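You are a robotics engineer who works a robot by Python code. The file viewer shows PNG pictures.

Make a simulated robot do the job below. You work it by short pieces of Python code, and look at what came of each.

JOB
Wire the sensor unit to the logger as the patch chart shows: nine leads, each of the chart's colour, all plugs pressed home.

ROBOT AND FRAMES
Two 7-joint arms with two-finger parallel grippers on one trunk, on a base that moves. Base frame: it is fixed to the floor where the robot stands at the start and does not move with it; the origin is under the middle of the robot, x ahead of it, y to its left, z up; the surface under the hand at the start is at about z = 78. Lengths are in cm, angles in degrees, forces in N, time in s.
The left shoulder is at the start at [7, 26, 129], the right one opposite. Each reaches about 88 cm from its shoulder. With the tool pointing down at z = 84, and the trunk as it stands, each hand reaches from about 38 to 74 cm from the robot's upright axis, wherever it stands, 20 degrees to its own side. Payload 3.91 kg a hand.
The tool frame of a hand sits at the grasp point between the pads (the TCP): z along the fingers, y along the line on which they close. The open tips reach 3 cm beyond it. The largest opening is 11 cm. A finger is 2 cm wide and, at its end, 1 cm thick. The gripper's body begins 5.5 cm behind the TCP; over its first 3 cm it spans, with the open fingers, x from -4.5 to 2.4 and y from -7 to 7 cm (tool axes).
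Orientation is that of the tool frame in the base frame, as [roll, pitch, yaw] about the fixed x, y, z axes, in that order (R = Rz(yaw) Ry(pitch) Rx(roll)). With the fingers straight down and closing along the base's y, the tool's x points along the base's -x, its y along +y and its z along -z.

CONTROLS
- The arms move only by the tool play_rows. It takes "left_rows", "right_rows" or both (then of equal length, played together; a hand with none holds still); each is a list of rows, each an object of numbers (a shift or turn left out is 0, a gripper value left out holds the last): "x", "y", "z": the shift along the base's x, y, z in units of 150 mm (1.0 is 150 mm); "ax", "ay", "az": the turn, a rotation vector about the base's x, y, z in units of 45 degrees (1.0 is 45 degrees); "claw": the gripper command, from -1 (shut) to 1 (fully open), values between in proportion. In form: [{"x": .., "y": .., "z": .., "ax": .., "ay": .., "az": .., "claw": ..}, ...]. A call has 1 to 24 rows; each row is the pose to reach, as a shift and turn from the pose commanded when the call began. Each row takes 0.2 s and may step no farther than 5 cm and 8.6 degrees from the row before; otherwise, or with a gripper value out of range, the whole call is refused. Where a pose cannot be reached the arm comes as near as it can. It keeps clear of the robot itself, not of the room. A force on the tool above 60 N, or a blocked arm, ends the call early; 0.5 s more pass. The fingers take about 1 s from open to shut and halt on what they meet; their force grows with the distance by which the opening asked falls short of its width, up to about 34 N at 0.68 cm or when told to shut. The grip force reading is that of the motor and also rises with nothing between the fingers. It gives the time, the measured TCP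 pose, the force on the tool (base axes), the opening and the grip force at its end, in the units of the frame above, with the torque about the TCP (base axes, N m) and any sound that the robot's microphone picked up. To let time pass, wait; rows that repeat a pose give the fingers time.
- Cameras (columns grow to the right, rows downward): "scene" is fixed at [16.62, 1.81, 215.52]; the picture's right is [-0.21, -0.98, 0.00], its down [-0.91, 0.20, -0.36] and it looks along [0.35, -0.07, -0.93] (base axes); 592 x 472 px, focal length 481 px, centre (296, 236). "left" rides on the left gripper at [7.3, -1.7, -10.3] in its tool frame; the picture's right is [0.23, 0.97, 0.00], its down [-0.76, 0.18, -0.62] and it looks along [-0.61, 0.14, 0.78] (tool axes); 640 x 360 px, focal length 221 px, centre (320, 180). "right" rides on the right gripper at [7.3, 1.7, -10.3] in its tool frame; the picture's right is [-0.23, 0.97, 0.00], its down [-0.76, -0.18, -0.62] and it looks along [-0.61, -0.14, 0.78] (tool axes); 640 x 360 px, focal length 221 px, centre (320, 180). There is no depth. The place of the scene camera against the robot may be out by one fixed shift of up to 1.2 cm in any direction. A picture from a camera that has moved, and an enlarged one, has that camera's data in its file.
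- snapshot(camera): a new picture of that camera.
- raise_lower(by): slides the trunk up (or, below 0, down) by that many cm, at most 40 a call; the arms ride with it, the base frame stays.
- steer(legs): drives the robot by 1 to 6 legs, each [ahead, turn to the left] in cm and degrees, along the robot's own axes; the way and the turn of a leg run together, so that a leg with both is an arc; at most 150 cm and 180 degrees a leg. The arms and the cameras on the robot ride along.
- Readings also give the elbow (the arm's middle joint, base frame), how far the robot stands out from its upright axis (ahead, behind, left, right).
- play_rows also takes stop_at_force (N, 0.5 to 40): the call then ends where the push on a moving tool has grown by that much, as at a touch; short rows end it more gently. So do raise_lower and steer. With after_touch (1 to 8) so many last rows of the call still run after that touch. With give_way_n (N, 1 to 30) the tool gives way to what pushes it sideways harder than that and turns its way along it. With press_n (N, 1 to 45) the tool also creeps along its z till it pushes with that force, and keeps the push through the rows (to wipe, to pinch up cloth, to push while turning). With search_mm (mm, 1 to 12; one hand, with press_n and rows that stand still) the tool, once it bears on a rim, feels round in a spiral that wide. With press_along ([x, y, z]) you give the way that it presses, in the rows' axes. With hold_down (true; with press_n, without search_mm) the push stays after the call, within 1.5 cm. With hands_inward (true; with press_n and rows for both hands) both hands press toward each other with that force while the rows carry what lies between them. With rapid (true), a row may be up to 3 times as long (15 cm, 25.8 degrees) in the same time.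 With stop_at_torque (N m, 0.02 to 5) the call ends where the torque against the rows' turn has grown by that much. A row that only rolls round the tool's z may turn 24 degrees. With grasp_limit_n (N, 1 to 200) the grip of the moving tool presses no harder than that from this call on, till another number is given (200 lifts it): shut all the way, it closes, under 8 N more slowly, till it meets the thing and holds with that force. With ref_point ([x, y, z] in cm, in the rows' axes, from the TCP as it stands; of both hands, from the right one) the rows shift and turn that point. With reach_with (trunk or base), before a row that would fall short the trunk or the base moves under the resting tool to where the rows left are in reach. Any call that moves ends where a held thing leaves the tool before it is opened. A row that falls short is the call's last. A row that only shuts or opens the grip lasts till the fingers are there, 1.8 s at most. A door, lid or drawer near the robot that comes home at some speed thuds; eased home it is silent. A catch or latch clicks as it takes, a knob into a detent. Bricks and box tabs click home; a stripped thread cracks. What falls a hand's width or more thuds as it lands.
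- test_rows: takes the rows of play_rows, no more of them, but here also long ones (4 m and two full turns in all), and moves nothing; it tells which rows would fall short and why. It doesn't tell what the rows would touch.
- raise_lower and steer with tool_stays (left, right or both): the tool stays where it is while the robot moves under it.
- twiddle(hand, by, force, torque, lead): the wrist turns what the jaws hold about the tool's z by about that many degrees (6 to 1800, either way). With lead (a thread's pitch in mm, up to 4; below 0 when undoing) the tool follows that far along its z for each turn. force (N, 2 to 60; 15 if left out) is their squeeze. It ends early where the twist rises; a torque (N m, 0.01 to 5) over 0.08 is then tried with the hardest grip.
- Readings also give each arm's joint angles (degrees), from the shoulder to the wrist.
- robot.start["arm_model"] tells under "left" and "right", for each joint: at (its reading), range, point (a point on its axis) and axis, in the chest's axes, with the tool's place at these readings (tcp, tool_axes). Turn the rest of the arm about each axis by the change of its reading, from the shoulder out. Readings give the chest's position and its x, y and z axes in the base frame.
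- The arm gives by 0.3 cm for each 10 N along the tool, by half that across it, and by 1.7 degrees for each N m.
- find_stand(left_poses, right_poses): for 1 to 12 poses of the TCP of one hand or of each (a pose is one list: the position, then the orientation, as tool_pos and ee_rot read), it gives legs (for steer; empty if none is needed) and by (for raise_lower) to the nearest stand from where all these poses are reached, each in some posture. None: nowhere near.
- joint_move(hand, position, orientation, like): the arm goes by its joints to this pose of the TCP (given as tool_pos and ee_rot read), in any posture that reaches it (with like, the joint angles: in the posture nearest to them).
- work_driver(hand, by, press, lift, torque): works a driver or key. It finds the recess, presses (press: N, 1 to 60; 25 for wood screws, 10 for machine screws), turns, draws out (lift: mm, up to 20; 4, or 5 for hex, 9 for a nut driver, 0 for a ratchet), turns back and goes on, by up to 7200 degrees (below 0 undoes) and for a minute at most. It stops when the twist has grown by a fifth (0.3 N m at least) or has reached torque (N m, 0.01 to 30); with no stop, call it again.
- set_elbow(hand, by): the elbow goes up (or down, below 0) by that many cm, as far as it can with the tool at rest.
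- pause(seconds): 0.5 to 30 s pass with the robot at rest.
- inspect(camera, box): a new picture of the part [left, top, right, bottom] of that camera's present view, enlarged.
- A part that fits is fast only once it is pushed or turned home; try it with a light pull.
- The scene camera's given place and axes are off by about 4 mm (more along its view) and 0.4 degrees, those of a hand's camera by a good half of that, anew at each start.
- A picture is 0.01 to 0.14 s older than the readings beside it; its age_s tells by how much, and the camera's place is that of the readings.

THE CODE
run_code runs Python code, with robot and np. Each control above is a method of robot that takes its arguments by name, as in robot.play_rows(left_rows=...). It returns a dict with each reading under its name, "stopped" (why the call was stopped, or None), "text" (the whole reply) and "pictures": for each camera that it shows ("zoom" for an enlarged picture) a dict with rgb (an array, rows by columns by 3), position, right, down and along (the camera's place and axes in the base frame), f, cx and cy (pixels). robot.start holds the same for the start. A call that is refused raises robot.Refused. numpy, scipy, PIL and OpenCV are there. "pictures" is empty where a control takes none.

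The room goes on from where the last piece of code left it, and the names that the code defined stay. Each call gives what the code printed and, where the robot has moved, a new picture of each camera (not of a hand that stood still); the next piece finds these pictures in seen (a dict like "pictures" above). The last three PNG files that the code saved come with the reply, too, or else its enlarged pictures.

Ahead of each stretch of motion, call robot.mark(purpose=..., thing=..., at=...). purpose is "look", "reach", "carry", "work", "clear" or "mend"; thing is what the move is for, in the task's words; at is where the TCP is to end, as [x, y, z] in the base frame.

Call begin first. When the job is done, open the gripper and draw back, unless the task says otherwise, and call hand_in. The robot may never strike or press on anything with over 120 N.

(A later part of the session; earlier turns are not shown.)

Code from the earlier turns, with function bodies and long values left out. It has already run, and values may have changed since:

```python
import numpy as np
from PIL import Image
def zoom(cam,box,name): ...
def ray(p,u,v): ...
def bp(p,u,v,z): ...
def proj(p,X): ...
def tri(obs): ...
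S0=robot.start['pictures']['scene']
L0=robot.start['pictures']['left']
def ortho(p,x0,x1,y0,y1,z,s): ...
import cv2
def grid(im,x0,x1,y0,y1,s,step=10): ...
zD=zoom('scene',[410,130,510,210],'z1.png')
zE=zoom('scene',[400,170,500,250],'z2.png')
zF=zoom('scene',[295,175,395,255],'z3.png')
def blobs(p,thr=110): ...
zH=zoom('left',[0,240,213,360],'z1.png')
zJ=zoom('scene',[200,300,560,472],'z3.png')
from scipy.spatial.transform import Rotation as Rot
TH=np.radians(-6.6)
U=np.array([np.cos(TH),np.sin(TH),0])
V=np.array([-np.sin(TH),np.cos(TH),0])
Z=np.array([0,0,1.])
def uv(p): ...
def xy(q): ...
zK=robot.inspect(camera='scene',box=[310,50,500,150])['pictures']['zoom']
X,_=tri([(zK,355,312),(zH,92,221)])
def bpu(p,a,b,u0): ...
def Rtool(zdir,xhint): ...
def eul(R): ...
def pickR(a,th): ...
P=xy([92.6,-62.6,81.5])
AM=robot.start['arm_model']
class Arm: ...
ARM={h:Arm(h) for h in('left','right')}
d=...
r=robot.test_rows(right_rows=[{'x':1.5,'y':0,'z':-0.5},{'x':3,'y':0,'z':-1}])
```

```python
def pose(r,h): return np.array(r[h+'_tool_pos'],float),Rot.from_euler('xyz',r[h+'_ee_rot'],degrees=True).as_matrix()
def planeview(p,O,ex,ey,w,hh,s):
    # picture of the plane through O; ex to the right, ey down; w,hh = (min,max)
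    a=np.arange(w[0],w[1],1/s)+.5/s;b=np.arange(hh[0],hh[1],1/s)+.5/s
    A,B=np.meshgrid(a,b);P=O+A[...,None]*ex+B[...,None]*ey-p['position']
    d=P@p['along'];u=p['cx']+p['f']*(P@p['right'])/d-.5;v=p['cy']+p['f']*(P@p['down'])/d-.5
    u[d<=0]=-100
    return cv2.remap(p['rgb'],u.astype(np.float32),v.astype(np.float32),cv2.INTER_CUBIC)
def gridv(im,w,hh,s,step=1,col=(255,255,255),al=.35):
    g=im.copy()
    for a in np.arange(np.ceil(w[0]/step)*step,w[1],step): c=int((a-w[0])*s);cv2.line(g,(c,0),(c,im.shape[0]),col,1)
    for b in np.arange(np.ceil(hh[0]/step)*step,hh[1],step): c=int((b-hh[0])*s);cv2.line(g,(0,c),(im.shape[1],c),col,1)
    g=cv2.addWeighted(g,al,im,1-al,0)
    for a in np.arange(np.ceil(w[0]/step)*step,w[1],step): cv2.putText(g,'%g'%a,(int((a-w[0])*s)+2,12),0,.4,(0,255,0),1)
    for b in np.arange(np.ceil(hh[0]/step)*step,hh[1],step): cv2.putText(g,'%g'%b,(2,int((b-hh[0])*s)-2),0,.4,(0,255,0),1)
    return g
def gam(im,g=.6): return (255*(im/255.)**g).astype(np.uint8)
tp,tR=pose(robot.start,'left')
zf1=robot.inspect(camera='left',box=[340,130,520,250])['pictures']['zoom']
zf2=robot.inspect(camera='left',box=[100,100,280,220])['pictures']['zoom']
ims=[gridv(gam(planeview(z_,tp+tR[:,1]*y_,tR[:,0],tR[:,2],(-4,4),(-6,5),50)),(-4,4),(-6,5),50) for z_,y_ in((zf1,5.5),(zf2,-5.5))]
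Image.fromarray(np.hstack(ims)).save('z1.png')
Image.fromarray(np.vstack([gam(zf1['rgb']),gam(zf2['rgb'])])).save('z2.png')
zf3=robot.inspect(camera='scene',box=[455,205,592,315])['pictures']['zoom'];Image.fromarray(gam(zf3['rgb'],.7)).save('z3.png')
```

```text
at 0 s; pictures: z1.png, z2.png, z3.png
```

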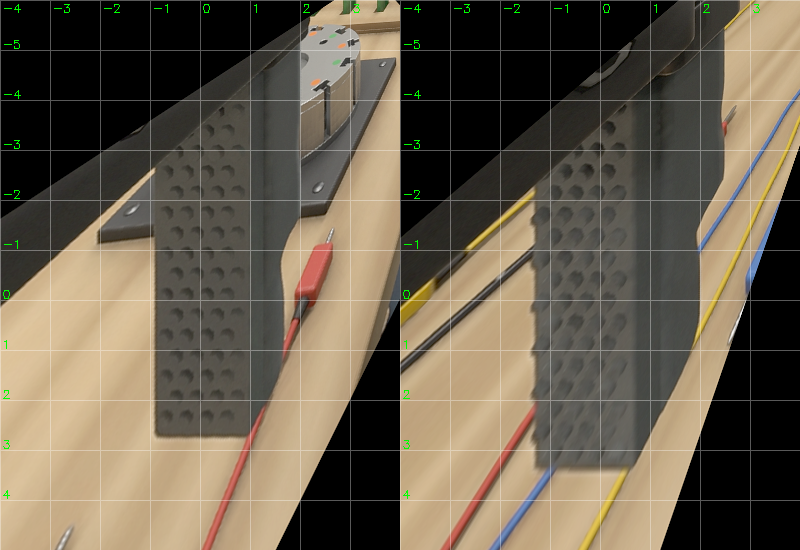

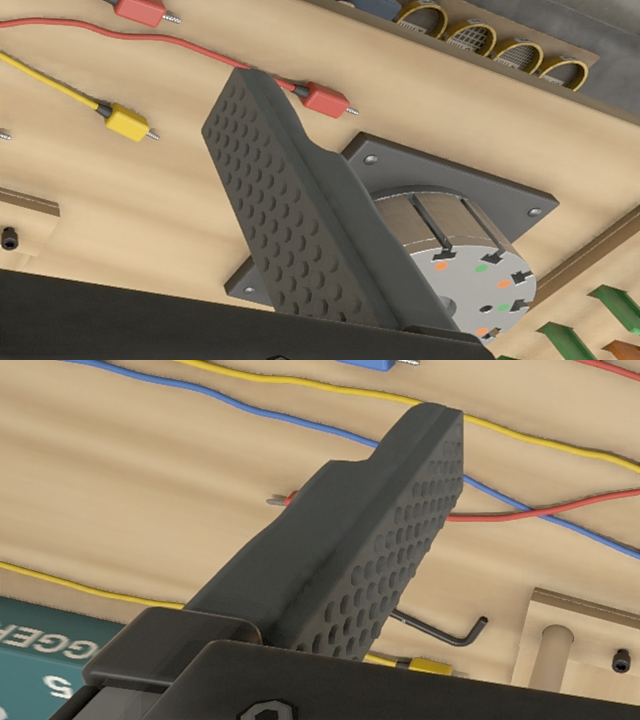

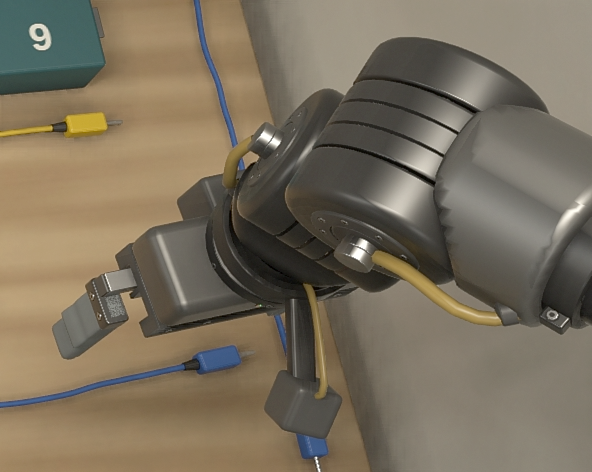

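```python
import time
def Rz(a): return Rot.from_euler('z',a,degrees=True).as_matrix()
def azd(a): a=np.radians(a);return U*np.cos(a)+V*np.sin(a)   # bench azimuth -> base direction
def insR(az,th):
    d=azd(az);t=np.radians(th);return Rtool(d*np.cos(t)-Z*np.sin(t),Z)
def stand(u0,v0,psi,z): return xy([u0,v0,z]),Rz(psi-6.6)
def swivel_solutions(h,ch,p,R,n=24):
    # analytic-ish: sample joint 7, solve the rest
    c,Rc=ch;A=ARM[h];pl=Rc.T@(p-c);Rl=Rc.T@R;out=[]
    rng=np.random.default_rng(0)
    for k in range(n):
        q=np.array([rng.uniform(0,150),rng.uniform(0,85),rng.uniform(-110,110),rng.uniform(30,120),0,0,rng.uniform(-150,150)])
        q,e,er=A.ik(pl,Rl,q,it=40)
        if e<.1 and er<.3:
            pts=A.fk(q)[2];out.append((q,uv(Rc@pts[3]+c),np.min(np.minimum(q-A.lim[:,0],A.lim[:,1]-q)[[0,1,2,4,5,6]])))
    return out
def summ(h,ch,p,R):
    s=[o for o in swivel_solutions(h,ch,p,R) if o[1][1]>-65.5 and o[1][2]>88 and o[0][1]<90]
    if not s: return 'none'
    b=max(s,key=lambda o:o[2]);return '%2d  q=%s elbow=%s'%(len(s),np.round(b[0]).astype(int),np.round(b[1]).astype(int))
def pk(u,v,az,th=38): R=pickR(azd(az),th);return xy([u,v,79.1])-R[:,2]*2.6,R
def ins(u,v,z,az,th=38): R=insR(az,th);return xy([u,v,z+1.6])-R[:,2]*2.6,R
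T={'Y1l':pk(64.3,-9.1,90),'Y1r':pk(64.1,-55.3,-90),'B1r':pk(47,-39.7,-90),'Y2r':pk(45.2,-30.3,-90),'R2r':pk(51.9,-17.1,-70),'B2l':pk(41.2,-14.2,90),'B2r':pk(46.2,-60.7,-85),'R1r':pk(37.9,-33.9,-90),'B3n':pk(39.5,-65.4,180),'mid180':pk(50,-35,180),'mid180b':pk(58,-45,180),
'L1':ins(73.7,-10.8,82.5,20),'L5':ins(73.7,-31.4,82.5,10),'L9':ins(73.7,-52,82.5,0),'S1':ins(85,-10.8,86.5,15),'S5':ins(85,-31.4,86.5,0),'S9':ins(85,-52,86.5,-10)}
t0=time.time()
for st in [(6,0,15,125)]:
    print(st)
    for k,(p,R) in T.items(): print('  ',k,summ('right',stand(*st),p,R))
print(time.time()-t0)
```

```text
(6, 0, 15, 125)
   Y1l 16  q=[  71   48 -107   89  -28   11   54] elbow=[ 51 -42 115]
   Y1r 21  q=[ 73   2 114  80  29   3 -65] elbow=[ 55 -18 113]
   B1r 10  q=[ 82 -19 141 120   4 -17 -60] elbow=[ 51  -4 117]
   Y2r  3  q=[  83   20 -143  120  -79  -16  -60] elbow=[ 57 -25 118]
   R2r  3  q=[  85    1 -141  107  -80  -11  -76] elbow=[ 55 -12 119]
   B2l 10  q=[ 42  69 -93 128 -22 -18  44] elbow=[ 39 -53 112]
   B2r 18  q=[ 63   4 115 108  32 -34 -78] elbow=[ 53 -20 107]
   R1r none
   B3n 17  q=[ 72  45 131  56  58  42  -3] elbow=[ 49 -45 115]
   mid180 18  q=[ 81   5 126  81  67  32  21] elbow=[ 56 -19 117]
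   mid180b none
   L1 16  q=[  24   40  -40  104  -15  -52 -116] elbow=[ 39 -41  98]
   L5 24  q=[   8   59  -26  103  -16  -38 -107] elbow=[ 33 -52 105]
   L9 24  q=[  -9   70  -13   86  -12  -17 -100] elbow=[ 29 -57 111]
   S1 24  q=[ 52  40 -64  84 -24 -44 -94] elbow=[ 49 -38 107]
   S5 24  q=[ 49  58 -66  86 -21 -39 -84] elbow=[ 45 -48 112]
   S9 24  q=[ 46  69 -65  69 -17 -21 -83] elbow=[ 41 -53 115]
13.563125133514404
at 0 s; pictures: none, as the robot has not moved
```

```python
for h in ARM:
    t,R,pts,ax=ARM[h].fk(np.zeros(7));print(h,t,R.round(3).tolist());print(np.hstack([pts,ax]).round(3))
def rotv(a,th):
    th=np.asarray(th,float);K=np.array([[0,-a[2],a[1]],[a[2],0,-a[0]],[-a[1],a[0],0]],float)
    return np.eye(3)+np.sin(th)[...,None,None]*K+(1-np.cos(th))[...,None,None]*(K@K)
AX={h:np.round(ARM[h].fk(np.zeros(7))[3]) for h in ARM}
R0T=np.diag([-1.,1,-1]);EU=np.array([3.1,0,-37.82]);EF=np.array([-3.1,0,-23.22])
_q4=np.radians(np.linspace(11,150,600));_w=EU+rotv([0,-1,0],_q4)@EF;_d=np.linalg.norm(_w,axis=1)
_n=rotv([0,-1,0],_q4)@np.array([1.,0,0]);_wn=(_w*_n).sum(1)
_i=np.argmax(_d);_q4,_w,_d,_wn=_q4[_i:],_w[_i:],_d[_i:],_wn[_i:]
def allik(h,ch,p,R,step=4,flip=False):
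    c,Rc=ch;A=ARM[h];ax=AX[h];pl=Rc.T@(p-c);Rl=Rc.T@R;S=np.array([6.98,26. if h=='left' else -26.,0])
    J6=pl-Rl[:,2]*19.0-S
    q7=np.radians(np.arange(-172,172.1,step));q6=np.radians(np.arange(-115,115.1,2.5))
    R6=(Rl@R0T.T)@rotv(ax[6],-q7)
    R5=R6[:,None]@rotv(ax[5],-q6)[None]
    W=J6+R5[...,:,2]*7.74;d=np.linalg.norm(W,axis=-1)
    res=(W*R5[...,:,0]).sum(-1)-np.interp(d,_d[::-1],_wn[::-1]);res[(d>_d[0])|(d<_d[-1])]=np.nan
    out=[]
    for i,j in zip(*np.where(res[:,:-1]*res[:,1:]<0)):
        a6=q6[j]+(q6[j+1]-q6[j])*res[i,j]/(res[i,j]-res[i,j+1]);r5=R6[i]@rotv(ax[5],-a6)
        w=J6+r5[:,2]*7.74;dd=np.linalg.norm(w);a4=np.interp(dd,_d[::-1],_q4[::-1])
        n=r5[:,0];wp=w-n*(w@n);f=wp/np.linalg.norm(wp)
        R4=np.stack([n,np.cross(-f,n),-f],1);M=R4.T@r5;a5=np.arctan2(M[2,1],M[1,1])*ax[4][0]
        R3=R4@rotv([0,-1,0],-a4)
        e=Rot.from_matrix(R3).as_euler('YXZ');q=np.degrees([e[0]*ax[0][1],e[1]*ax[1][0],e[2]*ax[2][2],a4,a5,a6,q7[i]])
        if flip: q[:3]=[(q[0]+360)%360-180,180-q[1],(q[2]+360)%360-180]
        m=np.minimum(q-A.lim[:,0],A.lim[:,1]-q)
        if m.min()>0: out.append((q,uv(Rc@(S+R3@EU)+c),m[[0,1,2,3,4,5,6]].min()))
    return out
import warnings;warnings.filterwarnings('ignore')
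ch=stand(6,0,15,125);t0=time.time();s=allik('right',ch,*T['L5'],step=12);print(time.time()-t0)
for q,el,m in s: print(np.round(q),np.round(el),round(m),np.linalg.norm(ch[1]@ARM['right'].fk(q)[0]+ch[0]-T['L5'][0]).round(2))
```

```text
left [  6.98  26.02 -87.81] [[-1.0, 0.0, 0.0], [0.0, 1.0, -0.0], [-0.0, -0.0, -1.0]]
[[  6.98  18.81   0.     0.    -1.     0.  ]
 [  6.98  26.05  -0.     1.    -0.     0.  ]
 [  6.98  26.05 -11.35  -0.     0.     1.  ]
 [ 10.09  26.04 -37.84  -0.    -1.     0.  ]
 [  6.98  26.04 -61.05   1.    -0.     0.  ]
 [  6.99  26.04 -68.81  -0.    -1.     0.  ]
 [  6.99  26.03 -74.31  -0.     0.     1.  ]]
right [  6.98 -25.99 -87.78] [[-1.0, 0.0, 0.0], [0.0, 1.0, -0.0], [-0.0, -0.0, -1.0]]
[[  6.98 -18.74   0.01   0.    -1.     0.  ]
 [  6.98 -25.98   0.02  -1.    -0.    -0.  ]
 [  6.98 -25.98 -11.33   0.    -0.    -1.  ]
 [ 10.08 -25.99 -37.82  -0.    -1.     0.  ]
 [  6.98 -25.99 -61.03  -1.    -0.    -0.  ]
 [  6.99 -25.99 -68.78   0.    -1.     0.  ]
 [  6.98 -25.99 -74.28   0.    -0.    -1.  ]]
0.03362083435058594
[  13.    5.   45.  100.  -56.  -57. -160.] [ 31. -26.  89.] 12 0.02
[   7.   15.   32.  101.  -50.  -52. -148.] [ 29. -33.  89.] 24 0.02
[   2.   27.   18.  102.  -41.  -47. -136.] [ 28. -40.  92.] 36 0.03
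[   1.   40.    3.  102.  -32.  -42. -124.] [ 29. -46.  96.] 42 0.02
[   4.   53.  -15.  103.  -21.  -39. -112.] [ 31. -51. 102.] 41 0.03
[  17.   65.  -43.  103.   -9.  -37. -100.] [ 35. -54. 108.] 41 0.02
[ 51.  70. -91. 103.   3. -37. -88.] [ 40. -54. 115.] 41 0.02
[  84.   65. -138.  103.   14.  -38.  -76.] [ 45. -51. 121.] 9 0.02
[ 88.   6. 136. 100.  58. -60. -16.] [ 57. -20. 122.] 11 0.03
[ 82.  -1. 124. 100.  60. -65.  -4.] [ 56. -15. 118.] 22 0.02
[ 76.  -7. 115. 100.  60. -70.   8.] [ 54. -12. 115.] 16 0.02
[ 71. -11. 107. 100.  56. -73.  20.] [ 53. -10. 112.] 12 0.02
[ 67. -14. 102. 101.  50. -76.  32.] [ 51.  -9. 110.] 9 0.02
[ 63. -16.  98. 102.  41. -77.  44.] [ 49.  -8. 108.] 7 0.02
[ 60. -18.  96. 102.  32. -78.  56.] [ 48.  -7. 106.] 5 0.02
[ 58. -19.  95. 103.  21. -79.  68.] [ 47.  -6. 105.] 4 0.02
[ 55. -20.  94. 103.   9. -79.  80.] [ 46.  -6. 104.] 3 0.02
[ 53. -20.  94. 103.  -3. -79.  92.] [ 45.  -6. 103.] 3 0.02
[ 51. -20.  94. 103. -14. -79. 104.] [ 44.  -7. 102.] 3 0.02
[ 48. -19.  93. 103. -26. -79. 116.] [ 43.  -7. 100.] 4 0.02
[ 45. -18.  91. 102. -36. -78. 128.] [43. -8. 99.] 5 0.02
[ 42. -16.  88. 101. -45. -77. 140.] [41. -9. 97.] 7 0.02
[ 38. -14.  84. 100. -53. -75. 152.] [ 40. -11.  96.] 9 0.03
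[ 33. -12.  77. 100. -58. -72. 164.] [ 38. -13.  94.] 8 0.02
at 0 s; pictures: none, as the robot has not moved
```

```python
def best(h,ch,p,R,out=True):
    s=[o for o in allik(h,ch,p,R,step=6) if o[1][1]>-66 and o[1][2]>90 and (o[0][2]<45 or not out)]
    return max(s,key=lambda o:o[2]) if s else None
def tasks(th): return {'Y1l':pk(64.3,-9.1,90,th),'Y1r':pk(64.1,-55.3,-90,th),'B1r':pk(47,-39.7,-90,th),'Y2r':pk(45.2,-30.3,-90,th),'R2r':pk(51.9,-17.1,-70,th),'B2l':pk(41.2,-14.2,90,th),'B2r':pk(46.2,-60.7,-85,th),'R1r':pk(37.9,-33.9,-90,th),'B3n':pk(39.5,-65.4,180,th),'R1l':pk(37.8,13,90,th),'B1l':pk(48.5,7,80,th),'m180':pk(48,-35,180,th),'m135':pk(48,-15,135,th),'m-135':pk(48,-50,-135,th),
'L1':ins(73.7,-10.8,82.5,20,th),'L9':ins(73.7,-52,82.5,0,th),'S1':ins(85,-10.8,86.5,10,th),'S9':ins(85,-52,86.5,-10,th)}
print(' '*26,' '.join('%5s'%k for k in tasks(30)))
for st in [(0,0,6.6,129),(0,0,6.6,120),(5,0,6.6,129),(5,0,6.6,138),(5,0,20,129),(5,0,20,138),(7,0,38,132),(7,-10,35,132),(7,-10,35,142)]:
    for th in (20,32):
        ch=stand(*st);row=[]
        for k,(p,R) in tasks(th).items():
            b=best('right',ch,p,R);row.append('%5s'%('-' if b is None else int(b[2])))
        print('%-22s'%(st,),th,'',' '.join(row))
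```

```text
Y1l   Y1r   B1r   Y2r   R2r   B2l   B2r   R1r   B3n   R1l   B1l  m180  m135 m-135    L1    L9    S1    S9
(0, 0, 6.6, 129)       20     33    37    12     6    16    31    21     4    18    25    32    20    26    18    52    54    40    21
(0, 0, 6.6, 129)       32     40    38     3     8     6    34    26     6    13    34    42    11    31    12    54    58    41    23
(0, 0, 6.6, 120)       20     33    22     -     2    10     5    12     -     6    23    31    16    29     4    55    69    48    49
(0, 0, 6.6, 120)       32     38    21     -     2     0    21    10     -     1    32    39     7    26     2    54    68    47    46
(5, 0, 6.6, 129)       20     34    29     6    13    11    24    20     1    22    24    33    21    27    15    52    63    47    49
(5, 0, 6.6, 129)       32     41    31     7     4     4    27    25     4    10    33    43    16    34     9    55    70    48    51
(5, 0, 6.6, 138)       20     38    39    20    18    16    39    40    17    27    26    33    23    31    22    47    41    35     -
(5, 0, 6.6, 138)       32     44    39    16    10    12    43    43    10    22    34    40    17    34    18    50    50    39    15
(5, 0, 20, 129)        20     37    25     7    11     2    15    20     -    29    28    37    20    23    12    43    53    57    61
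(5, 0, 20, 129)        32     49    27     8     -     -    20    29     -    19    31    35    14    34     7    45    63    60    63
(5, 0, 20, 138)        20     42    45    27    17    15    32    33    22    42    37    43    30    38    32    46    49    53    36
(5, 0, 20, 138)        32     50    45    18     9     9    37    43    13    24    46    50    22    37    21    59    58    60    42
(7, 0, 38, 132)        20     43    24    25    14     9    14     -    14    45    25    26    25    27     6    36    27    45    42
(7, 0, 38, 132)        32     46    30    18     7     3    19    28    14    49    24    26    29    35    25    37    27    47    52
(7, -10, 35, 132)      20     42    29    11     8     6    15     -     -     1    31    34    26    29    29    30    30    40    45
(7, -10, 35, 132)      32     48    20    11     -     0    18    34     -    52    38    37    24    35    13    41    36    53    60
(7, -10, 35, 142)      20     50    43    29    21    17    35    30    26    57    36    48    42    47    40    36    42    43    53
(7, -10, 35, 142)      32     61    41    19    11    12    39    40    14    50    42    53    31    48    27    47    44    61    60
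at 0 s; pictures: none, as the robot has not moved
```

```python
def handboxes(h,o):
    s=1 if h=='right' else -1;B=[]
    for g in(1,-1):
        B+=[((-1,1),sorted((g*o/2,g*(o/2+1))),(-.5,3)),((-1,1),sorted((g*o/2,g*(o/2+1.5))),(-4,-.5)),((-1.4,1.4),sorted((g*(o/2-.3),g*(o/2+1.7))),(-5.7,-4))]
    B+=[((-2.4,2.4),(-6.3,6.3),(-11,-5.5)),((-6,-2.4),(-2.2,2.2),(-11,-7)),((-4.5,-2.4),(-2.2,2.2),(-7,-5.5)),((-4.3,4.3),(-4.3,4.3),(-14.5,-11)),((6,10),(s*1.8-2,s*1.8+2),(-13.5,-9))]
    return B
def boxpts(b,d=.8):
    g=[np.linspace(lo,hi,max(2,int(np.ceil((hi-lo)/d))+1)) for lo,hi in b]
    P=np.stack(np.meshgrid(*g,indexing='ij'),-1).reshape(-1,3)
    on=np.zeros(len(P),bool)
    for i in range(3): on|=np.isclose(P[:,i],b[i][0])|np.isclose(P[:,i],b[i][1])
    return P[on]
def drawbox(im,p,b,O,R,col=(0,255,0)):
    C=[O+R@np.array([b[0][i],b[1][j],b[2][k]]) for i in(0,1) for j in(0,1) for k in(0,1)]
    for i in range(8):
        for m in(1,2,4):
            if not i&m: cv2.line(im,tuple(int(x*16-8) for x in proj(p,C[i])),tuple(int(x*16-8) for x in proj(p,C[i|m])),col,1,cv2.LINE_AA,4)
im=gam(zf3['rgb'],.7).copy();O,R=pose(robot.start,'right')
for b in handboxes('right',11): drawbox(im,zf3,b,O,R)
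pts=ARM['right'].fk(np.array(robot.start['right_joint angles']))[2]+np.array(robot.start['chest position'])
for k in(4,5):
    c=proj(zf3,pts[k]);cv2.circle(im,tuple(c.astype(int)),int(5.5*zf3['f']/((pts[k]-zf3['position'])@zf3['along'])),(255,255,0),1)
Image.fromarray(cv2.resize(im,None,fx=1.6,fy=1.6)).save('z1.png')
Image.fromarray(cv2.resize(gam(zf3['rgb'],.7),None,fx=1.6,fy=1.6)).save('z2.png')
```

```text
at 0 s; pictures: z1.png, z2.png
```

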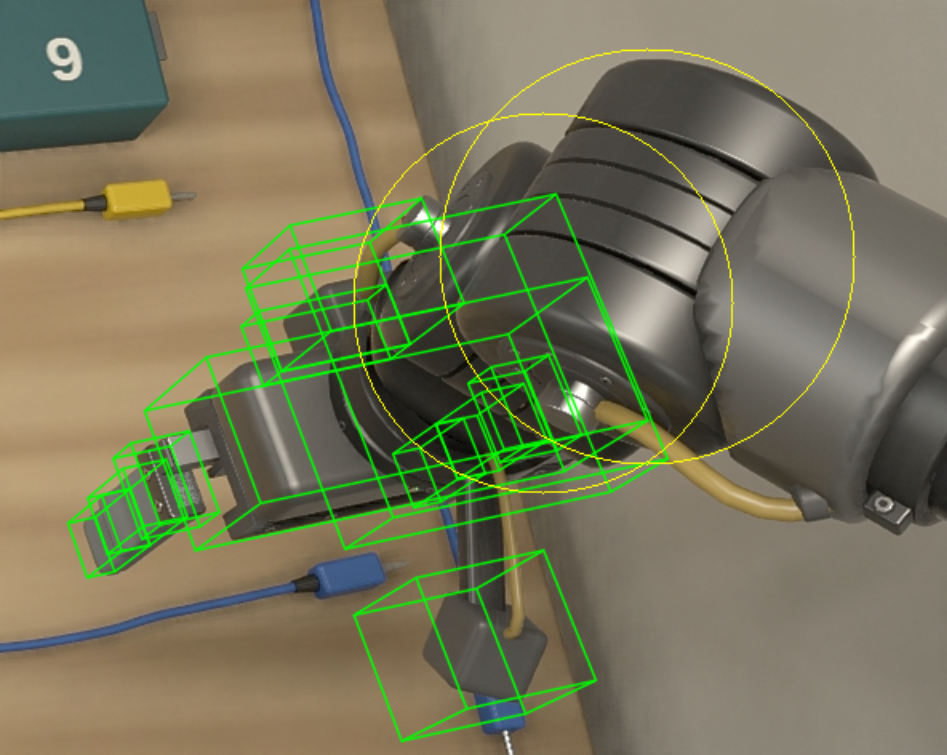

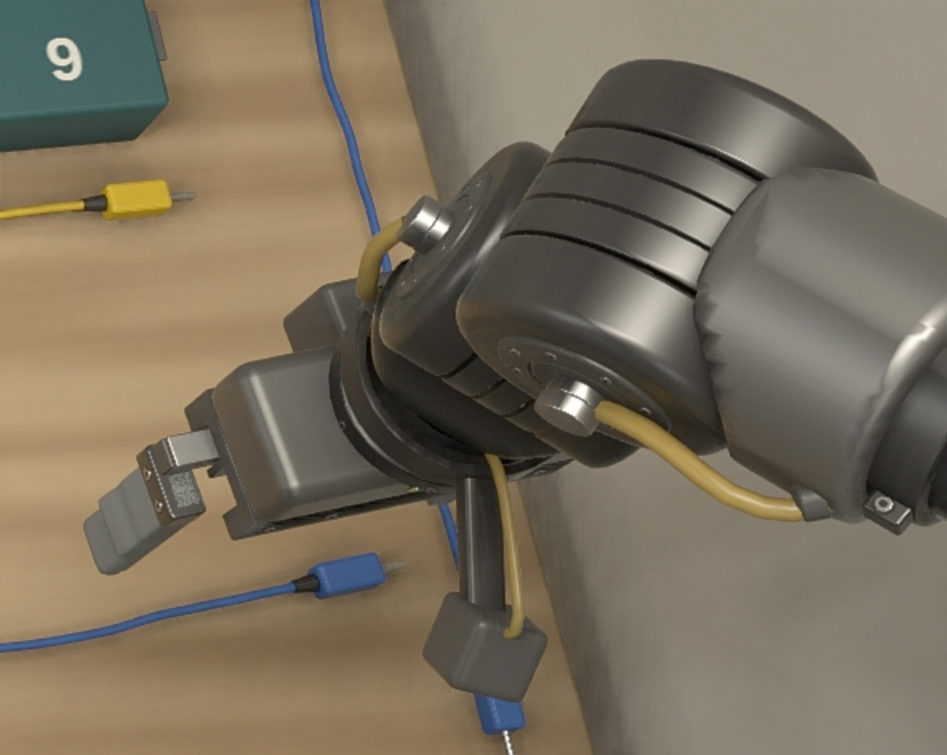

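```python
def handboxes(h,o):
    s=1 if h=='right' else -1;B=[]
    for g in(1,-1):
        B+=[((-1,1),sorted((g*o/2,g*(o/2+1))),(-.5,3)),((-1,1),sorted((g*o/2,g*(o/2+1.5))),(-4,-.5)),((-1.3,1.3),sorted((g*(o/2-.3),g*(o/2+1.6))),(-5.7,-4))]
    B+=[((-2.4,2.4),(-5.3,5.3),(-11,-5.5)),((-4.8,-2.4),(-1.8,1.8),(-11,-6.5)),((-4,4),(-4,4),(-14.5,-11)),((6.3,9.7),(s*1.8-1.6,s*1.8+1.6),(-13,-9.4)),((3,7),(s*1-1,s*1+1),(-13.5,-11.5))]
    return B
OBS={'sensor':((78.4,88.1),(-56.5,-6.4),(70,86.5)),'logger':((66.9,76.7),(-56.4,-6.4),(70,82.5)),'chart':((93.7,95.2),(-52.6,-10.4),(90,120.2)),'postR':((93.7,95.6),(-49.3,-47.2),(70,90)),'postL':((93.7,95.6),(-15.8,-13.6),(70,90)),
 'wall':((-100,200),(-100,-73.8),(0,300)),'back':((100,120),(-100,200),(0,300)),'table':((34.5,99),(-68.8,150),(70,78.4))}
MUV=np.stack([U,V,Z])
def boxdist(P,b):
    lo=np.array([x[0] for x in b]);hi=np.array([x[1] for x in b]);d=np.maximum(lo-P,P-hi)
    return np.linalg.norm(np.maximum(d,0),axis=-1)+np.minimum(d.max(-1),0)
_hp={}
def clear(h,p,R,o,q=None,ch=None,skiptips=True):
    key=(h,round(o,1))
    if key not in _hp: _hp[key]=np.vstack([boxpts(b) for b in handboxes(h,o)])
    L=_hp[key];P=(L@R.T+p)@MUV.T;res={}
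    for k,b in OBS.items():
        d=boxdist(P,b)
        if k=='table' and skiptips: d=d[L[:,2]<-.4]
        res[k]=min(d.min(),boxdist(uv(p-R[:,2]*19),b)-5.5)
        if q is not None:
            pts=(ARM[h].fk(q)[2]@ch[1].T+ch[0])@MUV.T
            seg=pts[4]+(pts[3]-pts[4])*np.linspace(0,1,8)[:,None]
            res[k]=min(res[k],(boxdist(seg,b)-np.linspace(5.8,8,8)).min())
    k=min(res,key=res.get);return res[k],k
def tippose(c,R,o,gap=.15,zt=78.4):
    # tool so that the fingers' lowest corner is gap over the table and the tips' middle over c
    tips=np.array([[x,y,3] for x in(-1,1) for y in(-o/2-1,o/2+1)])@R.T
    mid=R[:,2]*3;p=np.array(c,float)-mid;p[2]=zt+gap-tips[:,2].min()
    p-=R[:,2]*0;return p
for st in [(7.5,0,38),(7.5,-5,36),(7.5,-10,35),(7.5,-15,35),(7.5,-20,40)]:
    found=[]
    for zz in (104,):
      ch=stand(*st,zz)
      for side in(1,-1):
        for th in(0,10,20,30):
            for roll in(0,5,10,15,20,25,30):
                for yaw in (0,):
                    a=azd(-92+yaw);R=Rot.from_rotvec(a*np.radians(roll)).as_matrix()@pickR(a,th)
                    if (R[:,2]@U)<-1e-6: R=Rot.from_rotvec(-a*np.radians(roll)).as_matrix()@pickR(a,th)
                    if side<0: R=R@np.diag([-1,-1,1])
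                    p=tippose(xy([92.5,-62.75,79]),R,3)
                    c=clear('right',p,R,3)
                    if c[0]<.7: continue
                    s=[(o,clear('right',p,R,3,o[0],ch)) for o in allik('right',ch,p,R,step=16) if o[2]>8]
                    s=[x for x in s if x[1][0]>.7]
                    if s:
                        b=max(s,key=lambda x:x[0][2]);found.append((roll,side,th,round(b[1][0],1),b[1][1],np.round(b[0][0]).astype(int).tolist()))
    print(st);[print('   ',f) for f in sorted(found)[:7]]
```

```text
(7.5, 0, 38)
    (30, 1, 10, np.float64(1.6), 'sensor', [40, 66, 59, 32, 0, -73, 52])
(7.5, -5, 36)
    (20, 1, 10, np.float64(1.2), 'chart', [47, 63, 40, 32, -8, -82, 68])
    (25, -1, 0, np.float64(1.5), 'wall', [51, 64, 52, 28, -4, -81, -124])
    (25, 1, 0, np.float64(3.0), 'chart', [51, 64, 51, 28, 0, -81, 52])
    (25, 1, 10, np.float64(1.7), 'sensor', [38, 63, 50, 39, -26, -80, 84])
    (30, -1, 0, np.float64(1.4), 'sensor', [41, 63, 63, 35, -24, -80, -108])
    (30, 1, 0, np.float64(2.9), 'table', [42, 62, 63, 36, -20, -81, 68])
    (30, 1, 10, np.float64(1.6), 'sensor', [31, 63, 54, 41, -42, -75, 100])
(7.5, -10, 35)
    (10, -1, 10, np.float64(1.6), 'sensor', [61, 61, 21, 24, -6, -87, -108])
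    (15, -1, 0, np.float64(1.5), 'wall', [61, 61, 34, 24, 4, -87, -124])
    (15, -1, 10, np.float64(0.9), 'sensor', [56, 56, 26, 34, 29, -87, -140])
    (15, 1, 0, np.float64(0.9), 'chart', [62, 61, 33, 23, 9, -87, 52])
    (20, -1, 0, np.float64(1.5), 'wall', [50, 63, 46, 30, -33, -86, -92])
    (20, 1, 0, np.float64(2.0), 'chart', [50, 61, 47, 33, -29, -87, 84])
    (20, 1, 10, np.float64(1.2), 'chart', [58, 53, 31, 35, 48, -82, 20])
(7.5, -15, 35)
    (5, -1, 10, np.float64(1.4), 'chart', [63, 59, 17, 25, -20, -93, -92])
    (10, -1, 0, np.float64(1.4), 'wall', [60, 60, 32, 25, -26, -92, -92])
    (10, -1, 10, np.float64(1.6), 'sensor', [56, 59, 27, 32, -39, -93, -76])
    (15, -1, 0, np.float64(1.5), 'wall', [55, 61, 40, 30, -45, -90, -76])
    (15, -1, 10, np.float64(0.9), 'sensor', [108, 50, 118, 37, 52, 32, 116])
    (15, 1, 0, np.float64(0.9), 'chart', [66, 53, 27, 27, 48, -88, 20])
    (20, -1, 0, np.float64(1.5), 'wall', [109, 56, 120, 33, 59, 26, 116])
(7.5, -20, 40)
    (0, -1, 0, np.float64(1.4), 'wall', [67, 60, 18, 18, 14, -97, -124])
    (0, -1, 10, np.float64(0.9), 'chart', [63, 62, 20, 22, -36, -97, -76])
    (5, -1, 0, np.float64(1.4), 'wall', [58, 64, 36, 24, -42, -97, -76])
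    (5, -1, 10, np.float64(1.4), 'chart', [109, 56, 127, 30, 51, 51, 116])
    (10, -1, 0, np.float64(1.4), 'wall', [55, 65, 40, 24, -60, -93, -60])
    (10, -1, 10, np.float64(1.6), 'sensor', [111, 50, 115, 43, 53, 35, 116])
    (15, -1, 0, np.float64(1.5), 'wall', [122, 55, 123, 50, 43, 36, 100])
at 0 s; pictures: none, as the robot has not moved
```

```python
from scipy.spatial.transform import Slerp
from scipy.interpolate import CubicSpline,PchipInterpolator
ST={'r':robot.start};LOG=[]
def chest(r=None):
    r=r or ST['r'];return np.array(r['chest position'],float),np.array(r['chest axes'],float).T
def cur(h): return pose(ST['r'],h)
def jq(h): return np.array(ST['r'][h+'_joint angles'],float)
def upd(r,tag='',h=None):
    ST['r']={**ST['r'],**r};LOG.append((tag,r))
    for k in([h] if h else['left','right']):
        if k+'_tool_pos' in r:
            p,R=pose(r,k);print(tag,k,'t',r.get('clock'),'uv',uv(p),'F',r.get(k+'_contact_force'),'open',r.get(k+'_opening'),'grip',r.get(k+'_finger_force'),'q',np.round(r[k+'_joint angles']).astype(int),'elb',np.round(uv(r[k+'_elbow'])),'chestz',r['chest position'][2])
    if r.get('stopped'): print('  STOPPED:',r['stopped'])
    for k in r:
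        if 'sound' in k or 'short' in k or 'search' in k: print('  ',k,r[k])
    return r
def claw(o): return float(np.clip(o/5.5-1,-1,1))
def plan(h,wps,dp=4.2,da=7.8,start=None,ease=True):
    # smooth path through waypoints [(p,R)], returns list of (p,R)
    p0,R0_=start or cur(h);P=[p0]+[np.array(w[0],float) for w in wps];Rs=[R0_]+[w[1] for w in wps]
    L=[max(np.linalg.norm(P[i+1]-P[i])/dp,np.degrees(Rot.from_matrix(Rs[i+1]@Rs[i].T).magnitude())/da,1e-3) for i in range(len(wps))]
    s=np.r_[0,np.cumsum(L)];fp=PchipInterpolator(s,np.array(P));fr=Slerp(s,Rot.from_matrix(np.array(Rs)))
    ss=np.linspace(0,s[-1],400);pp=fp(ss);rr=fr(ss)
    d=np.maximum(np.linalg.norm(np.diff(pp,axis=0),axis=1)/dp,np.degrees((rr[1:]*rr[:-1].inv()).magnitude())/da)
    c=np.r_[0,np.cumsum(d+1e-9)]
    n=max(1,int(np.ceil(c[-1]+(1.2 if ease and c[-1]>1 else 0))));w=np.ones(n)
    if ease and n>2: w[0]=.55;w[-1]=.35;w[-2]=.85 if n>3 else 1
    t=np.interp(np.cumsum(w)/w.sum()*c[-1],c,ss);t=np.minimum(t,s[-1])
    return [(fp(x),fr(x).as_matrix()) for x in t]
def torows(path,base,cl=None):
    p0,R0_=base;rows=[]
    for i,(p,R) in enumerate(path):
        d=(p-p0)/15;a=np.degrees(Rot.from_matrix(R@R0_.T).as_rotvec())/45
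        row=dict(x=float(d[0]),y=float(d[1]),z=float(d[2]),ax=float(a[0]),ay=float(a[1]),az=float(a[2]))
        if cl is not None and cl[i] is not None: row['claw']=float(cl[i])
        rows.append(row)
    return rows
def track(h,path,q=None,ch=None):
    c,Rc=ch or chest();q=jq(h) if q is None else q;out=[]
    for p,R in path:
        q,e,er=ARM[h].ik(Rc.T@(p-c),Rc.T@R,q,margin=1);out.append((q,e,er))
    return out
def check(h,path,o=3.2,q=None,ch=None,verbose=True):
    ch=ch or chest();tr=track(h,path,q,ch);A=ARM[h]
    cs=[clear(h,p,R,o,t[0],ch) for (p,R),t in zip(path,tr)];i=int(np.argmin([c[0] for c in cs]))
    mg=np.array([np.minimum(t[0]-A.lim[:,0],A.lim[:,1]-t[0]) for t in tr])
    el=np.array([uv(ch[1]@A.fk(t[0])[2][3]+ch[0]) for t in tr])
    if verbose: print('rows',len(path),'clear %.1f %s @%d'%(cs[i][0],cs[i][1],i),'ikerr %.2f'%max(t[1] for t in tr),'margins',np.round(mg.min(0)).astype(int),'qend',np.round(tr[-1][0]).astype(int),'elbow end',np.round(el[-1]),'min v',el[:,1].min().round(),'min z',el[:,2].min().round())
    return tr
def test(h,path):
    r=robot.test_rows(**{h+'_rows':torows(path[:24] if len(path)<=24 else [path[int(i)] for i in np.linspace(0,len(path)-1,24).round()],cur(h))});print('test:',r['text']);return r
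def run(h,path,o=None,tag='',cl=None,**kw):
    n=len(path)
    if cl is None and o is not None:
        o0=ST['r'][h+'_opening'];k=min(n,6);cl=[claw(o0+(o-o0)*min(1,(i+1)/k)) for i in range(n)]
    k=int(np.ceil(n/24));cuts=np.linspace(0,n,k+1).round().astype(int)
    for a,b in zip(cuts[:-1],cuts[1:]):
        r=upd(robot.play_rows(**{h+'_rows':torows(path[a:b],cur(h),None if cl is None else cl[a:b])},**kw),tag,h)
        if r.get('stopped'): break
    return r
def fkw(h,q,ch=None):
    c,Rc=ch or chest();t,R,pts,_=ARM[h].fk(np.array(q,float));return Rc@t+c,Rc@R,pts@Rc.T+c
qa=jq('right')
for qb in ([15,18,0,118,-30,-60,20],[10,20,-5,120,-25,-70,10]):
    print(qb)
    for s_ in np.linspace(0,1,7):
        q=qa+(np.array(qb)-qa)*s_;p,R,pts=fkw('right',q);print('  ',uv(p),'z',R[:,2],'elbow',uv(pts[3]),'rad',np.hypot(*pts[3][:2]).round(),np.hypot(*p[:2]).round(),clear('right',p,R,11,q,chest()))
```

```text
[15, 18, 0, 118, -30, -60, 20]
   [ 43.12 -45.79 107.14] z [-0.  0. -1.] elbow [ 24.55 -56.65 143.99] rad 62.0 63.0 (np.float64(9.15192020073792), 'wall')
   [ 46.71 -45.   104.27] z [ 0.3   0.13 -0.94] elbow [ 19.72 -61.11 135.4 ] rad 64.0 65.0 (np.float64(4.689975232824878), 'wall')
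   [ 50.75 -43.04 102.36] z [ 0.56  0.19 -0.8 ] elbow [ 16.62 -62.18 125.23] rad 64.0 67.0 (np.float64(3.6159151941171643), 'wall')
   [ 54.84 -39.99 101.39] z [ 0.75  0.18 -0.63] elbow [ 15.71 -59.76 114.81] rad 62.0 68.0 (np.float64(6.043144337623509), 'wall')
   [ 58.66 -35.69 101.24] z [ 0.86  0.13 -0.49] elbow [ 16.95 -54.05 105.53] rad 57.0 69.0 (np.float64(11.75143259679951), 'wall')
   [ 61.92 -29.79 102.01] z [ 0.91  0.07 -0.4 ] elbow [ 19.85 -45.59  98.62] rad 50.0 69.0 (np.float64(16.31299762692724), 'logger')
   [ 64.22 -22.02 104.09] z [ 0.92  0.06 -0.39] elbow [ 23.54 -35.19  94.98] rad 42.0 68.0 (np.float64(11.877378275926212), 'table')
[10, 20, -5, 120, -25, -70, 10]
   [ 43.12 -45.79 107.14] z [-0.  0. -1.] elbow [ 24.55 -56.65 143.99] rad 62.0 63.0 (np.float64(9.15192020073792), 'wall')
   [ 46.5  -45.27 103.59] z [ 0.3   0.11 -0.95] elbow [ 19.87 -61.05 135.48] rad 64.0 65.0 (np.float64(4.745633575840088), 'wall')
   [ 50.16 -43.54 100.95] z [ 0.55  0.15 -0.82] elbow [ 16.61 -62.21 125.5 ] rad 64.0 66.0 (np.float64(3.588006672458505), 'wall')
   [ 53.66 -40.73  99.13] z [ 0.73  0.11 -0.67] elbow [ 15.19 -60.01 115.23] rad 62.0 67.0 (np.float64(5.79358948585535), 'wall')
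   [ 56.69 -36.61  97.94] z [ 0.83  0.04 -0.56] elbow [ 15.67 -54.63 105.91] rad 57.0 67.0 (np.float64(11.171017407697661), 'wall')
   [ 59.01 -30.75  97.46] z [ 0.85 -0.03 -0.52] elbow [ 17.69 -46.56  98.67] rad 50.0 67.0 (np.float64(12.690282828566641), 'logger')
   [ 60.32 -22.84  98.17] z [ 0.83 -0.03 -0.55] elbow [ 20.6  -36.53  94.37] rad 42.0 64.0 (np.float64(12.455851273298236), 'logger')
at 0 s; pictures: none, as the robot has not moved
```

```python
for qb in ([-25,18,5,130,-35,-55,30],[-30,20,0,135,-40,-55,40],[-20,22,10,130,-45,-60,40]):
    print(qb)
    for s_ in np.linspace(0,1,5):
        q=qa+(np.array(qb)-qa)*s_;p,R,pts=fkw('right',q);print('  ',uv(p),'z',R[:,2],'elbow',uv(pts[3]),'rad',np.hypot(*pts[3][:2]).round(),np.hypot(*p[:2]).round(),clear('right',p,R,11,q,chest()))
def rollR(R,a,deg):
    R2=Rot.from_rotvec(np.array(a)*np.radians(deg)).as_matrix()@R;return R2
for psi in(-15,-25,-32):
  for zz in(129,122):
    ch=stand(6,-15,psi,zz)
    for nm,(p,R) in {'Y3':pk(73.1,21.1,-90,25),'L9':ins(73.7,-52,82.5,-40,25),'L9b':ins(73.7,-52,82.5,-25,25)}.items():
        s=[o for o in allik('left',ch,p,R,step=8) if o[1][2]>90 and o[0][2]<45]
        b=max(s,key=lambda o:o[2]) if s else None
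        print(psi,zz,nm,None if b is None else (np.round(b[0]).astype(int),np.round(b[1]),round(b[2])))
# test wheel board: bottom corners and top corners
print(uv(bp(S0,94,226,78.5)),uv(bp(S0,230,214,78.5)))
zT=zoom('scene',[40,110,250,277],'z1.png')
```

```text
[-25, 18, 5, 130, -35, -55, 30]
   [ 43.12 -45.79 107.14] z [-0.  0. -1.] elbow [ 24.55 -56.65 143.99] rad 62.0 63.0 (np.float64(9.15192020073792), 'wall')
   [ 42.66 -42.84  97.94] z [ 0.26  0.21 -0.94] elbow [ 18.13 -62.06 129.85] rad 65.0 60.0 (np.float64(3.744107640719619), 'wall')
   [ 42.11 -37.54  91.17] z [ 0.5   0.28 -0.82] elbow [ 10.85 -60.37 115.2 ] rad 61.0 56.0 (np.float64(5.430765690298067), 'wall')
   [ 41.09 -31.12  86.72] z [ 0.64  0.22 -0.73] elbow [  4.08 -51.91 102.82] rad 52.0 52.0 (np.float64(7.873138061545873), 'table')
   [ 39.2  -23.64  84.26] z [ 0.66  0.14 -0.74] elbow [ -0.95 -38.28  95.09] rad 38.0 46.0 (np.float64(5.024000799314194), 'table')
[-30, 20, 0, 135, -40, -55, 40]
   [ 43.12 -45.79 107.14] z [-0.  0. -1.] elbow [ 24.55 -56.65 143.99] rad 62.0 63.0 (np.float64(9.15192020073792), 'wall')
   [ 40.47 -42.81  96.74] z [ 0.19  0.2  -0.96] elbow [ 18.28 -62.02 129.99] rad 65.0 59.0 (np.float64(3.780047885844226), 'wall')
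   [ 37.7  -36.34  89.14] z [ 0.39  0.3  -0.87] elbow [ 10.53 -60.6  115.78] rad 62.0 52.0 (np.float64(5.204826137268405), 'wall')
   [ 35.2  -28.13  84.95] z [ 0.53  0.3  -0.79] elbow [  2.74 -52.63 103.94] rad 53.0 45.0 (np.float64(5.672807309041431), 'table')
   [ 32.98 -19.43  84.02] z [ 0.58  0.25 -0.77] elbow [ -3.54 -39.58  96.6 ] rad 40.0 38.0 (np.float64(5.035590206532902), 'table')
[-20, 22, 10, 130, -45, -60, 40]
   [ 43.12 -45.79 107.14] z [-0.  0. -1.] elbow [ 24.55 -56.65 143.99] rad 62.0 63.0 (np.float64(9.15192020073792), 'wall')
   [ 43.57 -43.86  99.23] z [ 0.27  0.16 -0.95] elbow [ 18.4  -61.97 130.59] rad 65.0 62.0 (np.float64(3.8291883255264665), 'wall')
   [ 43.89 -39.89  93.18] z [ 0.51  0.19 -0.84] elbow [ 12.02 -60.74 116.33] rad 62.0 59.0 (np.float64(5.058022048489093), 'wall')
   [ 43.54 -34.75  88.85] z [ 0.65  0.12 -0.75] elbow [  6.51 -53.18 103.74] rad 54.0 56.0 (np.float64(9.544933647023427), 'table')
   [ 42.03 -28.34  85.99] z [ 0.66  0.03 -0.75] elbow [  2.65 -40.6   95.12] rad 41.0 51.0 (np.float64(6.211576318260569), 'table')
-15 129 Y3 (array([  69,   46, -113,   37,  -45,   43,   20]), array([ 51.,  26., 118.]), 34)
-15 129 L9 None
-15 129 L9b None
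-15 122 Y3 (array([  78,   53, -110,   50,  -54,   36,   20]), array([ 50.,  30., 116.]), 30)
-15 122 L9 (array([  61,  -19,  -93,   29,    2,  -25, -100]), array([ 45., -14., 105.]), 4)
-15 122 L9b None
-25 129 Y3 (array([  61,   64, -101,   50,  -44,   36,   20]), array([ 52.,  28., 119.]), 40)
-25 129 L9 (array([  57,   -7, -101,   34,    9,  -29,  -92]), array([ 48., -14., 108.]), 16)
-25 129 L9b None
-25 122 Y3 (array([  71,   71, -100,   61,  -54,   32,   20]), array([ 51.,  31., 117.]), 30)
-25 122 L9 (array([  60,    1,  -91,   54,    5,  -40, -100]), array([ 52., -11., 103.]), 24)
-25 122 L9b (array([ 61,  -7, -93,  46,   6, -53, -92]), array([ 49., -15., 104.]), 16)
-32 129 Y3 (array([  56,   75, -104,   58,  -32,   38,   28]), array([ 53.,  28., 121.]), 43)
-32 129 L9 (array([  54,    6,  -93,   50,   14,  -37, -100]), array([ 52., -12., 107.]), 29)
-32 129 L9b (array([  57,   -2, -100,   42,   10,  -51,  -84]), array([ 50., -17., 108.]), 21)
-32 122 Y3 (array([ 53,  82, -83,  65, -52,  31,  20]), array([ 51.,  31., 117.]), 32)
-32 122 L9 (array([  59,   11,  -90,   66,    8,  -47, -100]), array([ 56., -10., 103.]), 34)
-32 122 L9b (array([ 63,   4, -96,  59,   4, -62, -84]), array([ 54., -15., 104.]), 27)
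[77.81 60.25 78.5 ] [77.83 18.39 78.5 ]
z1.png (472, 592, 3) {'position': array([ 16.62,   1.81, 215.52]), 'right': array([-0.21, -0.98,  0.  ]), 'down': array([-0.91,  0.2 , -0.36]), 'along': array([ 0.35, -0.07, -0.93]), 'f': 1354.9, 'cx': 721.7, 'cy': 355.8, 'age_s': 0.099}
at 0 s; pictures: z1.png
```

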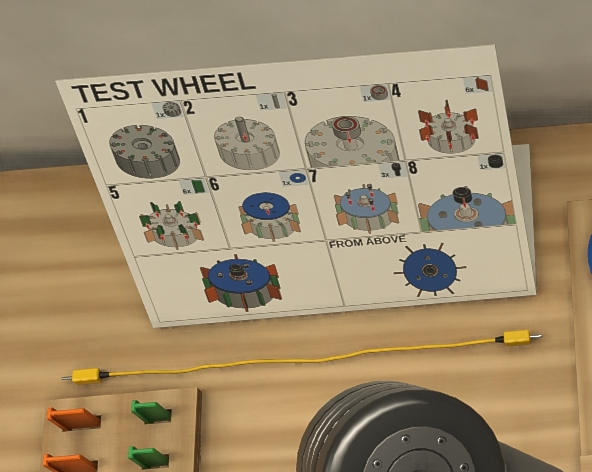

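```python
# card top edge from its 42 cm width
for z in(100,103,106,109): a_,b_=uv(bp(zT,494,45,z)),uv(bp(zT,56,80,z));print(z,a_,b_,np.linalg.norm(a_-b_).round(1))
ch=chest();lp=fkw('left',jq('left'));lseg=np.vstack([lp[0],lp[2][3:],(lp[2][3]+lp[2][4])/2])
res=[]
for x in(38,42,45):
  for y in(-30,-25,-20):
    for z in(98,102):
      for az in(60,90,120):
        for th in(15,30,45):
            a=np.array([np.cos(np.radians(az)),np.sin(np.radians(az)),0]);R=pickR(a,th);p=np.array([x,y,z],float)
            if np.hypot(x,y)>50: continue
            for q,el,m in allik('right',ch,p,R,step=12):
                pts=fkw('right',q)[2];cam=p+R@[8,1.8,-11]
                if np.hypot(*pts[3][:2])>47 or max(np.hypot(*pts[4][:2]),np.hypot(*pts[5][:2]))>48 or np.hypot(*cam[:2])>53: continue
                dl=min(np.linalg.norm(lseg-w,axis=1).min() for w in [p,pts[3],pts[4],pts[5]])
                if dl<21: continue
                res.append((round(m),x,y,z,az,th,np.round(q).astype(int).tolist(),np.round(pts[3]).tolist(),round(dl)))
for r_ in sorted(res,reverse=True)[:10]: print(r_)
```

```text
100 [ 95.73  18.97 100.  ] [ 95.8   62.29 100.  ] 43.3
103 [ 93.67  18.57 103.  ] [ 93.74  60.77 103.  ] 42.2
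106 [ 91.6   18.18 106.  ] [ 91.67  59.25 106.  ] 41.1
109 [ 89.54  17.78 109.  ] [ 89.61  57.73 109.  ] 39.9
at 0 s; pictures: none, as the robot has not moved
```

```python
from scipy.optimize import minimize
qnext=np.array([45,45,-50,105,-30,-15,30.])
def score(q,verbose=False):
    p,R,pts=fkw('right',q);cam=p+R@[8,1.8,-11];tip=p+R[:,2]*3
    rad=max(np.hypot(*pts[3][:2])+7.5,np.hypot(*pts[4][:2])+6,np.hypot(*pts[5][:2])+6,np.hypot(*cam[:2])+2.5,np.hypot(*tip[:2])+4)
    dl=min(np.linalg.norm(lseg-w,axis=1).min() for w in [p,pts[3],pts[4],pts[5],(pts[3]+pts[4])/2])
    zmin=min(tip[2],cam[2]-2);body=min(np.hypot(*w[:2]) for w in(tip,cam,pts[5]))
    m=np.minimum(q-ARM['right'].lim[:,0],ARM['right'].lim[:,1]-q).min()
    if verbose: print(np.round(q).astype(int).tolist(),'tcp',p,'z',R[:,2],'x',R[:,0],'elbow',pts[3],'rad',round(rad,1),'dl',round(dl,1),'zmin',round(zmin,1),'m',round(m))
    return max(0,rad-54)**2+max(0,21-dl)**2+max(0,92-zmin)**2+max(0,28-body)**2+.2*max(0,14-m)**2+1e-4*((q-qnext)**2*[1,1,1,1,1,1,.3]).sum()
sol=[]
for q0 in([10,18,0,125,-20,-90,20],[30,15,-30,125,-40,-60,20],[0,20,20,125,-60,-30,20],[20,10,20,128,-60,-60,60],[60,0,100,125,50,0,60]):
    r_=minimize(score,np.array(q0,float),method='Powell',options=dict(maxiter=30));print(round(r_.fun,2),end=' ');score(r_.x,True);sol.append(r_.x)
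```

```text
2.77 [4, 9, -20, 132, 11, -103, 30] tcp [ 45.25 -19.46  93.99] z [ 0.51  0.07 -0.86] x [-0.83  0.32 -0.47] elbow [ 12.78 -30.71  91.71] rad 54.6 dl 20.5 zmin 91.4 m 12
0.37 [12, 30, -27, 125, -48, -47, 20] tcp [ 47.04 -12.27  93.71] z [ 0.62  0.53 -0.57] x [ 0.07 -0.77 -0.64] elbow [ 16.7  -43.45  96.66] rad 54.1 dl 21.0 zmin 92.0 m 19
0.5 [0, 31, -5, 130, -37, -7, 30] tcp [ 46.22 -16.18 107.66] z [0.63 0.78 0.02] x [ 0.23 -0.16 -0.96] elbow [ 10.39 -45.39  96.49] rad 54.1 dl 21.0 zmin 97.2 m 14
0.43 [3, 31, -29, 120, -21, -28, 94] tcp [ 47.12 -11.44  92.96] z [ 0.69  0.64 -0.34] x [-0.72  0.52 -0.46] elbow [ 11.31 -43.94  95.77] rad 54.1 dl 21.0 zmin 91.9 m 24
3.65 [26, -9, 102, 130, 48, 34, -30] tcp [ -8.66 -48.52 109.31] z [-0.9  -0.06  0.43] x [-0.42 -0.17 -0.89] elbow [ 23.17 -22.96  94.71] rad 54.0 dl 24.4 zmin 95.6 m 14
at 0 s; pictures: none, as the robot has not moved
```

```python
qb=np.array([12,30,-27,125,-48,-47,20.])
for s_ in np.linspace(0,1,6):
    q=qa+(qb-qa)*s_;p,R,pts=fkw('right',q);print(uv(p),clear('right',p,R,11,q,chest()),np.linalg.norm(lseg-p,axis=1).min().round())
p,R,_=fkw('right',qb)
robot.mark(purpose='clear',thing='right arm, away from the wall before driving to the leads',at=p.tolist())
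r=upd(robot.joint_move(hand='right',position=p.tolist(),orientation=eul(R).tolist(),like=qb.tolist()),'tuck')
print(r['text'])
```

```text
[ 43.12 -45.79 107.14] (np.float64(9.15192020073792), 'wall') 49.0
[ 42.57 -45.82 100.95] (np.float64(4.470002810399556), 'wall') 49.0
[ 43.04 -41.31  94.73] (np.float64(3.7860102955871824), 'wall') 46.0
[ 44.65 -32.53  90.39] (np.float64(7.189832142600345), 'wall') 39.0
[ 46.7  -20.52  89.61] (np.float64(9.06421731470833), 'table') 30.0
[47.92 -6.89 93.35] (np.float64(11.058152011548529), 'table') 21.0
tuck left t 3.5 uv [ 31.66   1.75 103.42] F [-0.3, -0.3, 0.5] open 10.99 grip 0.0 q [ 114  -11 -112  124  -56    6 -137] elb [ 39.  20. 143.] chestz 128.92
tuck right t 3.5 uv [47.94 -6.74 93.42] F [0.4, 0.4, -0.3] open 10.99 grip 0.0 q [ 13  30 -28 125 -47 -47  20] elb [ 22. -42.  97.] chestz 128.92
clock: 3.5
left_tool_pos: [31.65, -1.9, 103.42]
left_ee_rot: [-180.0, 0.0, -180.0]
left_contact_force: [-0.3, -0.3, 0.5]
left_ft_torque: [-0.03, 0.01, 0.0]
left_opening: 10.99
left_finger_force: 0.0
left_joint angles: [114.1, -11.4, -111.6, 124.2, -55.5, 5.7, -137.2]
left_elbow: [40.8, 15.61, 143.06]
right_tool_pos: [46.85, -12.21, 93.42]
right_ee_rot: [-139.2, 39.2, -85.3]
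right_contact_force: [0.4, 0.4, -0.3]
right_ft_torque: [0.05, 0.0, -0.01]
right_opening: 10.99
right_finger_force: 0.0
right_joint angles: [12.6, 30.4, -28.1, 124.9, -47.3, -47.3, 20.4]
right_elbow: [16.86, -43.99, 96.86]
trunk travel left (down, up): [-80.0, 14.0]
robot x, y, heading: [-0.17, 0.11, 0.1]
stands out: [53.9, 28.4, 32.7, 51.7]
chest position: [0.05, 0.03, 128.92]
chest axes: [[1.0, 0.0, -0.0001], [0.0, 1.0, 0.0001], [0.0001, -0.0001, 1.0]]
at 3 s; pictures: scene, right
```

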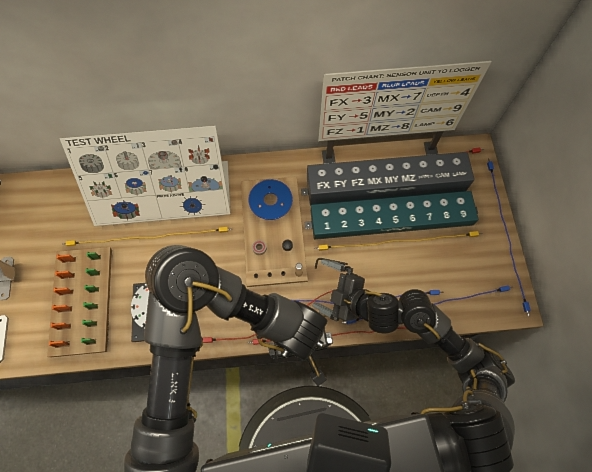

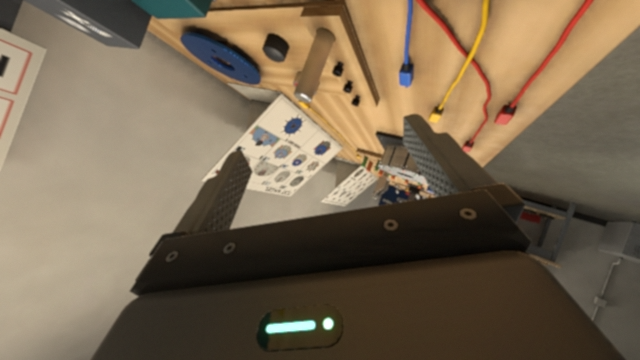

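```python
S1=seen['scene'];R1=seen['right']
X,e=tri([(S1,299,268.5),(R1,305,97)]);print('rod top',uv(X),e)
def base(): 
    c,Rc=chest();return uv(c),np.degrees(np.arctan2(Rc[1,0],Rc[0,0]))+6.6
robot.mark(purpose='reach',thing='far yellow lead (drive nearer to the boxes)',at=xy([73.1,23,86]).tolist())
r=upd(robot.steer(legs=[[0,-74.8],[16.2,0],[0,36.2]]),'drive')
print(base(),r['robot x, y, heading'],r['stands out'])
```

```text
rod top [55.62 -0.89 86.74] [np.float64(0.0598926569471007), np.float64(0.05989265694711907)]
drive left t 9.9 uv [ 32.66 -32.26 103.4 ] F [-0.4, -0.7, 0.0] open 10.99 grip 0.0 q [ 114  -11 -112  124  -56    6 -137] elb [ 49. -22. 143.] chestz 128.96
drive right t 9.9 uv [ 40.42 -48.98  93.31] F [-0.7, 0.8, 0.9] open 10.99 grip 0.1 q [ 12  30 -28 125 -47 -47  20] elb [ -1. -61.  97.] chestz 128.96
(array([  6.23, -14.76, 128.96]), np.float64(-30.163325487407874)) [4.48, -15.2, -36.7] [53.8, 28.4, 32.6, 51.8]
at 10 s; pictures: scene, right, left
```

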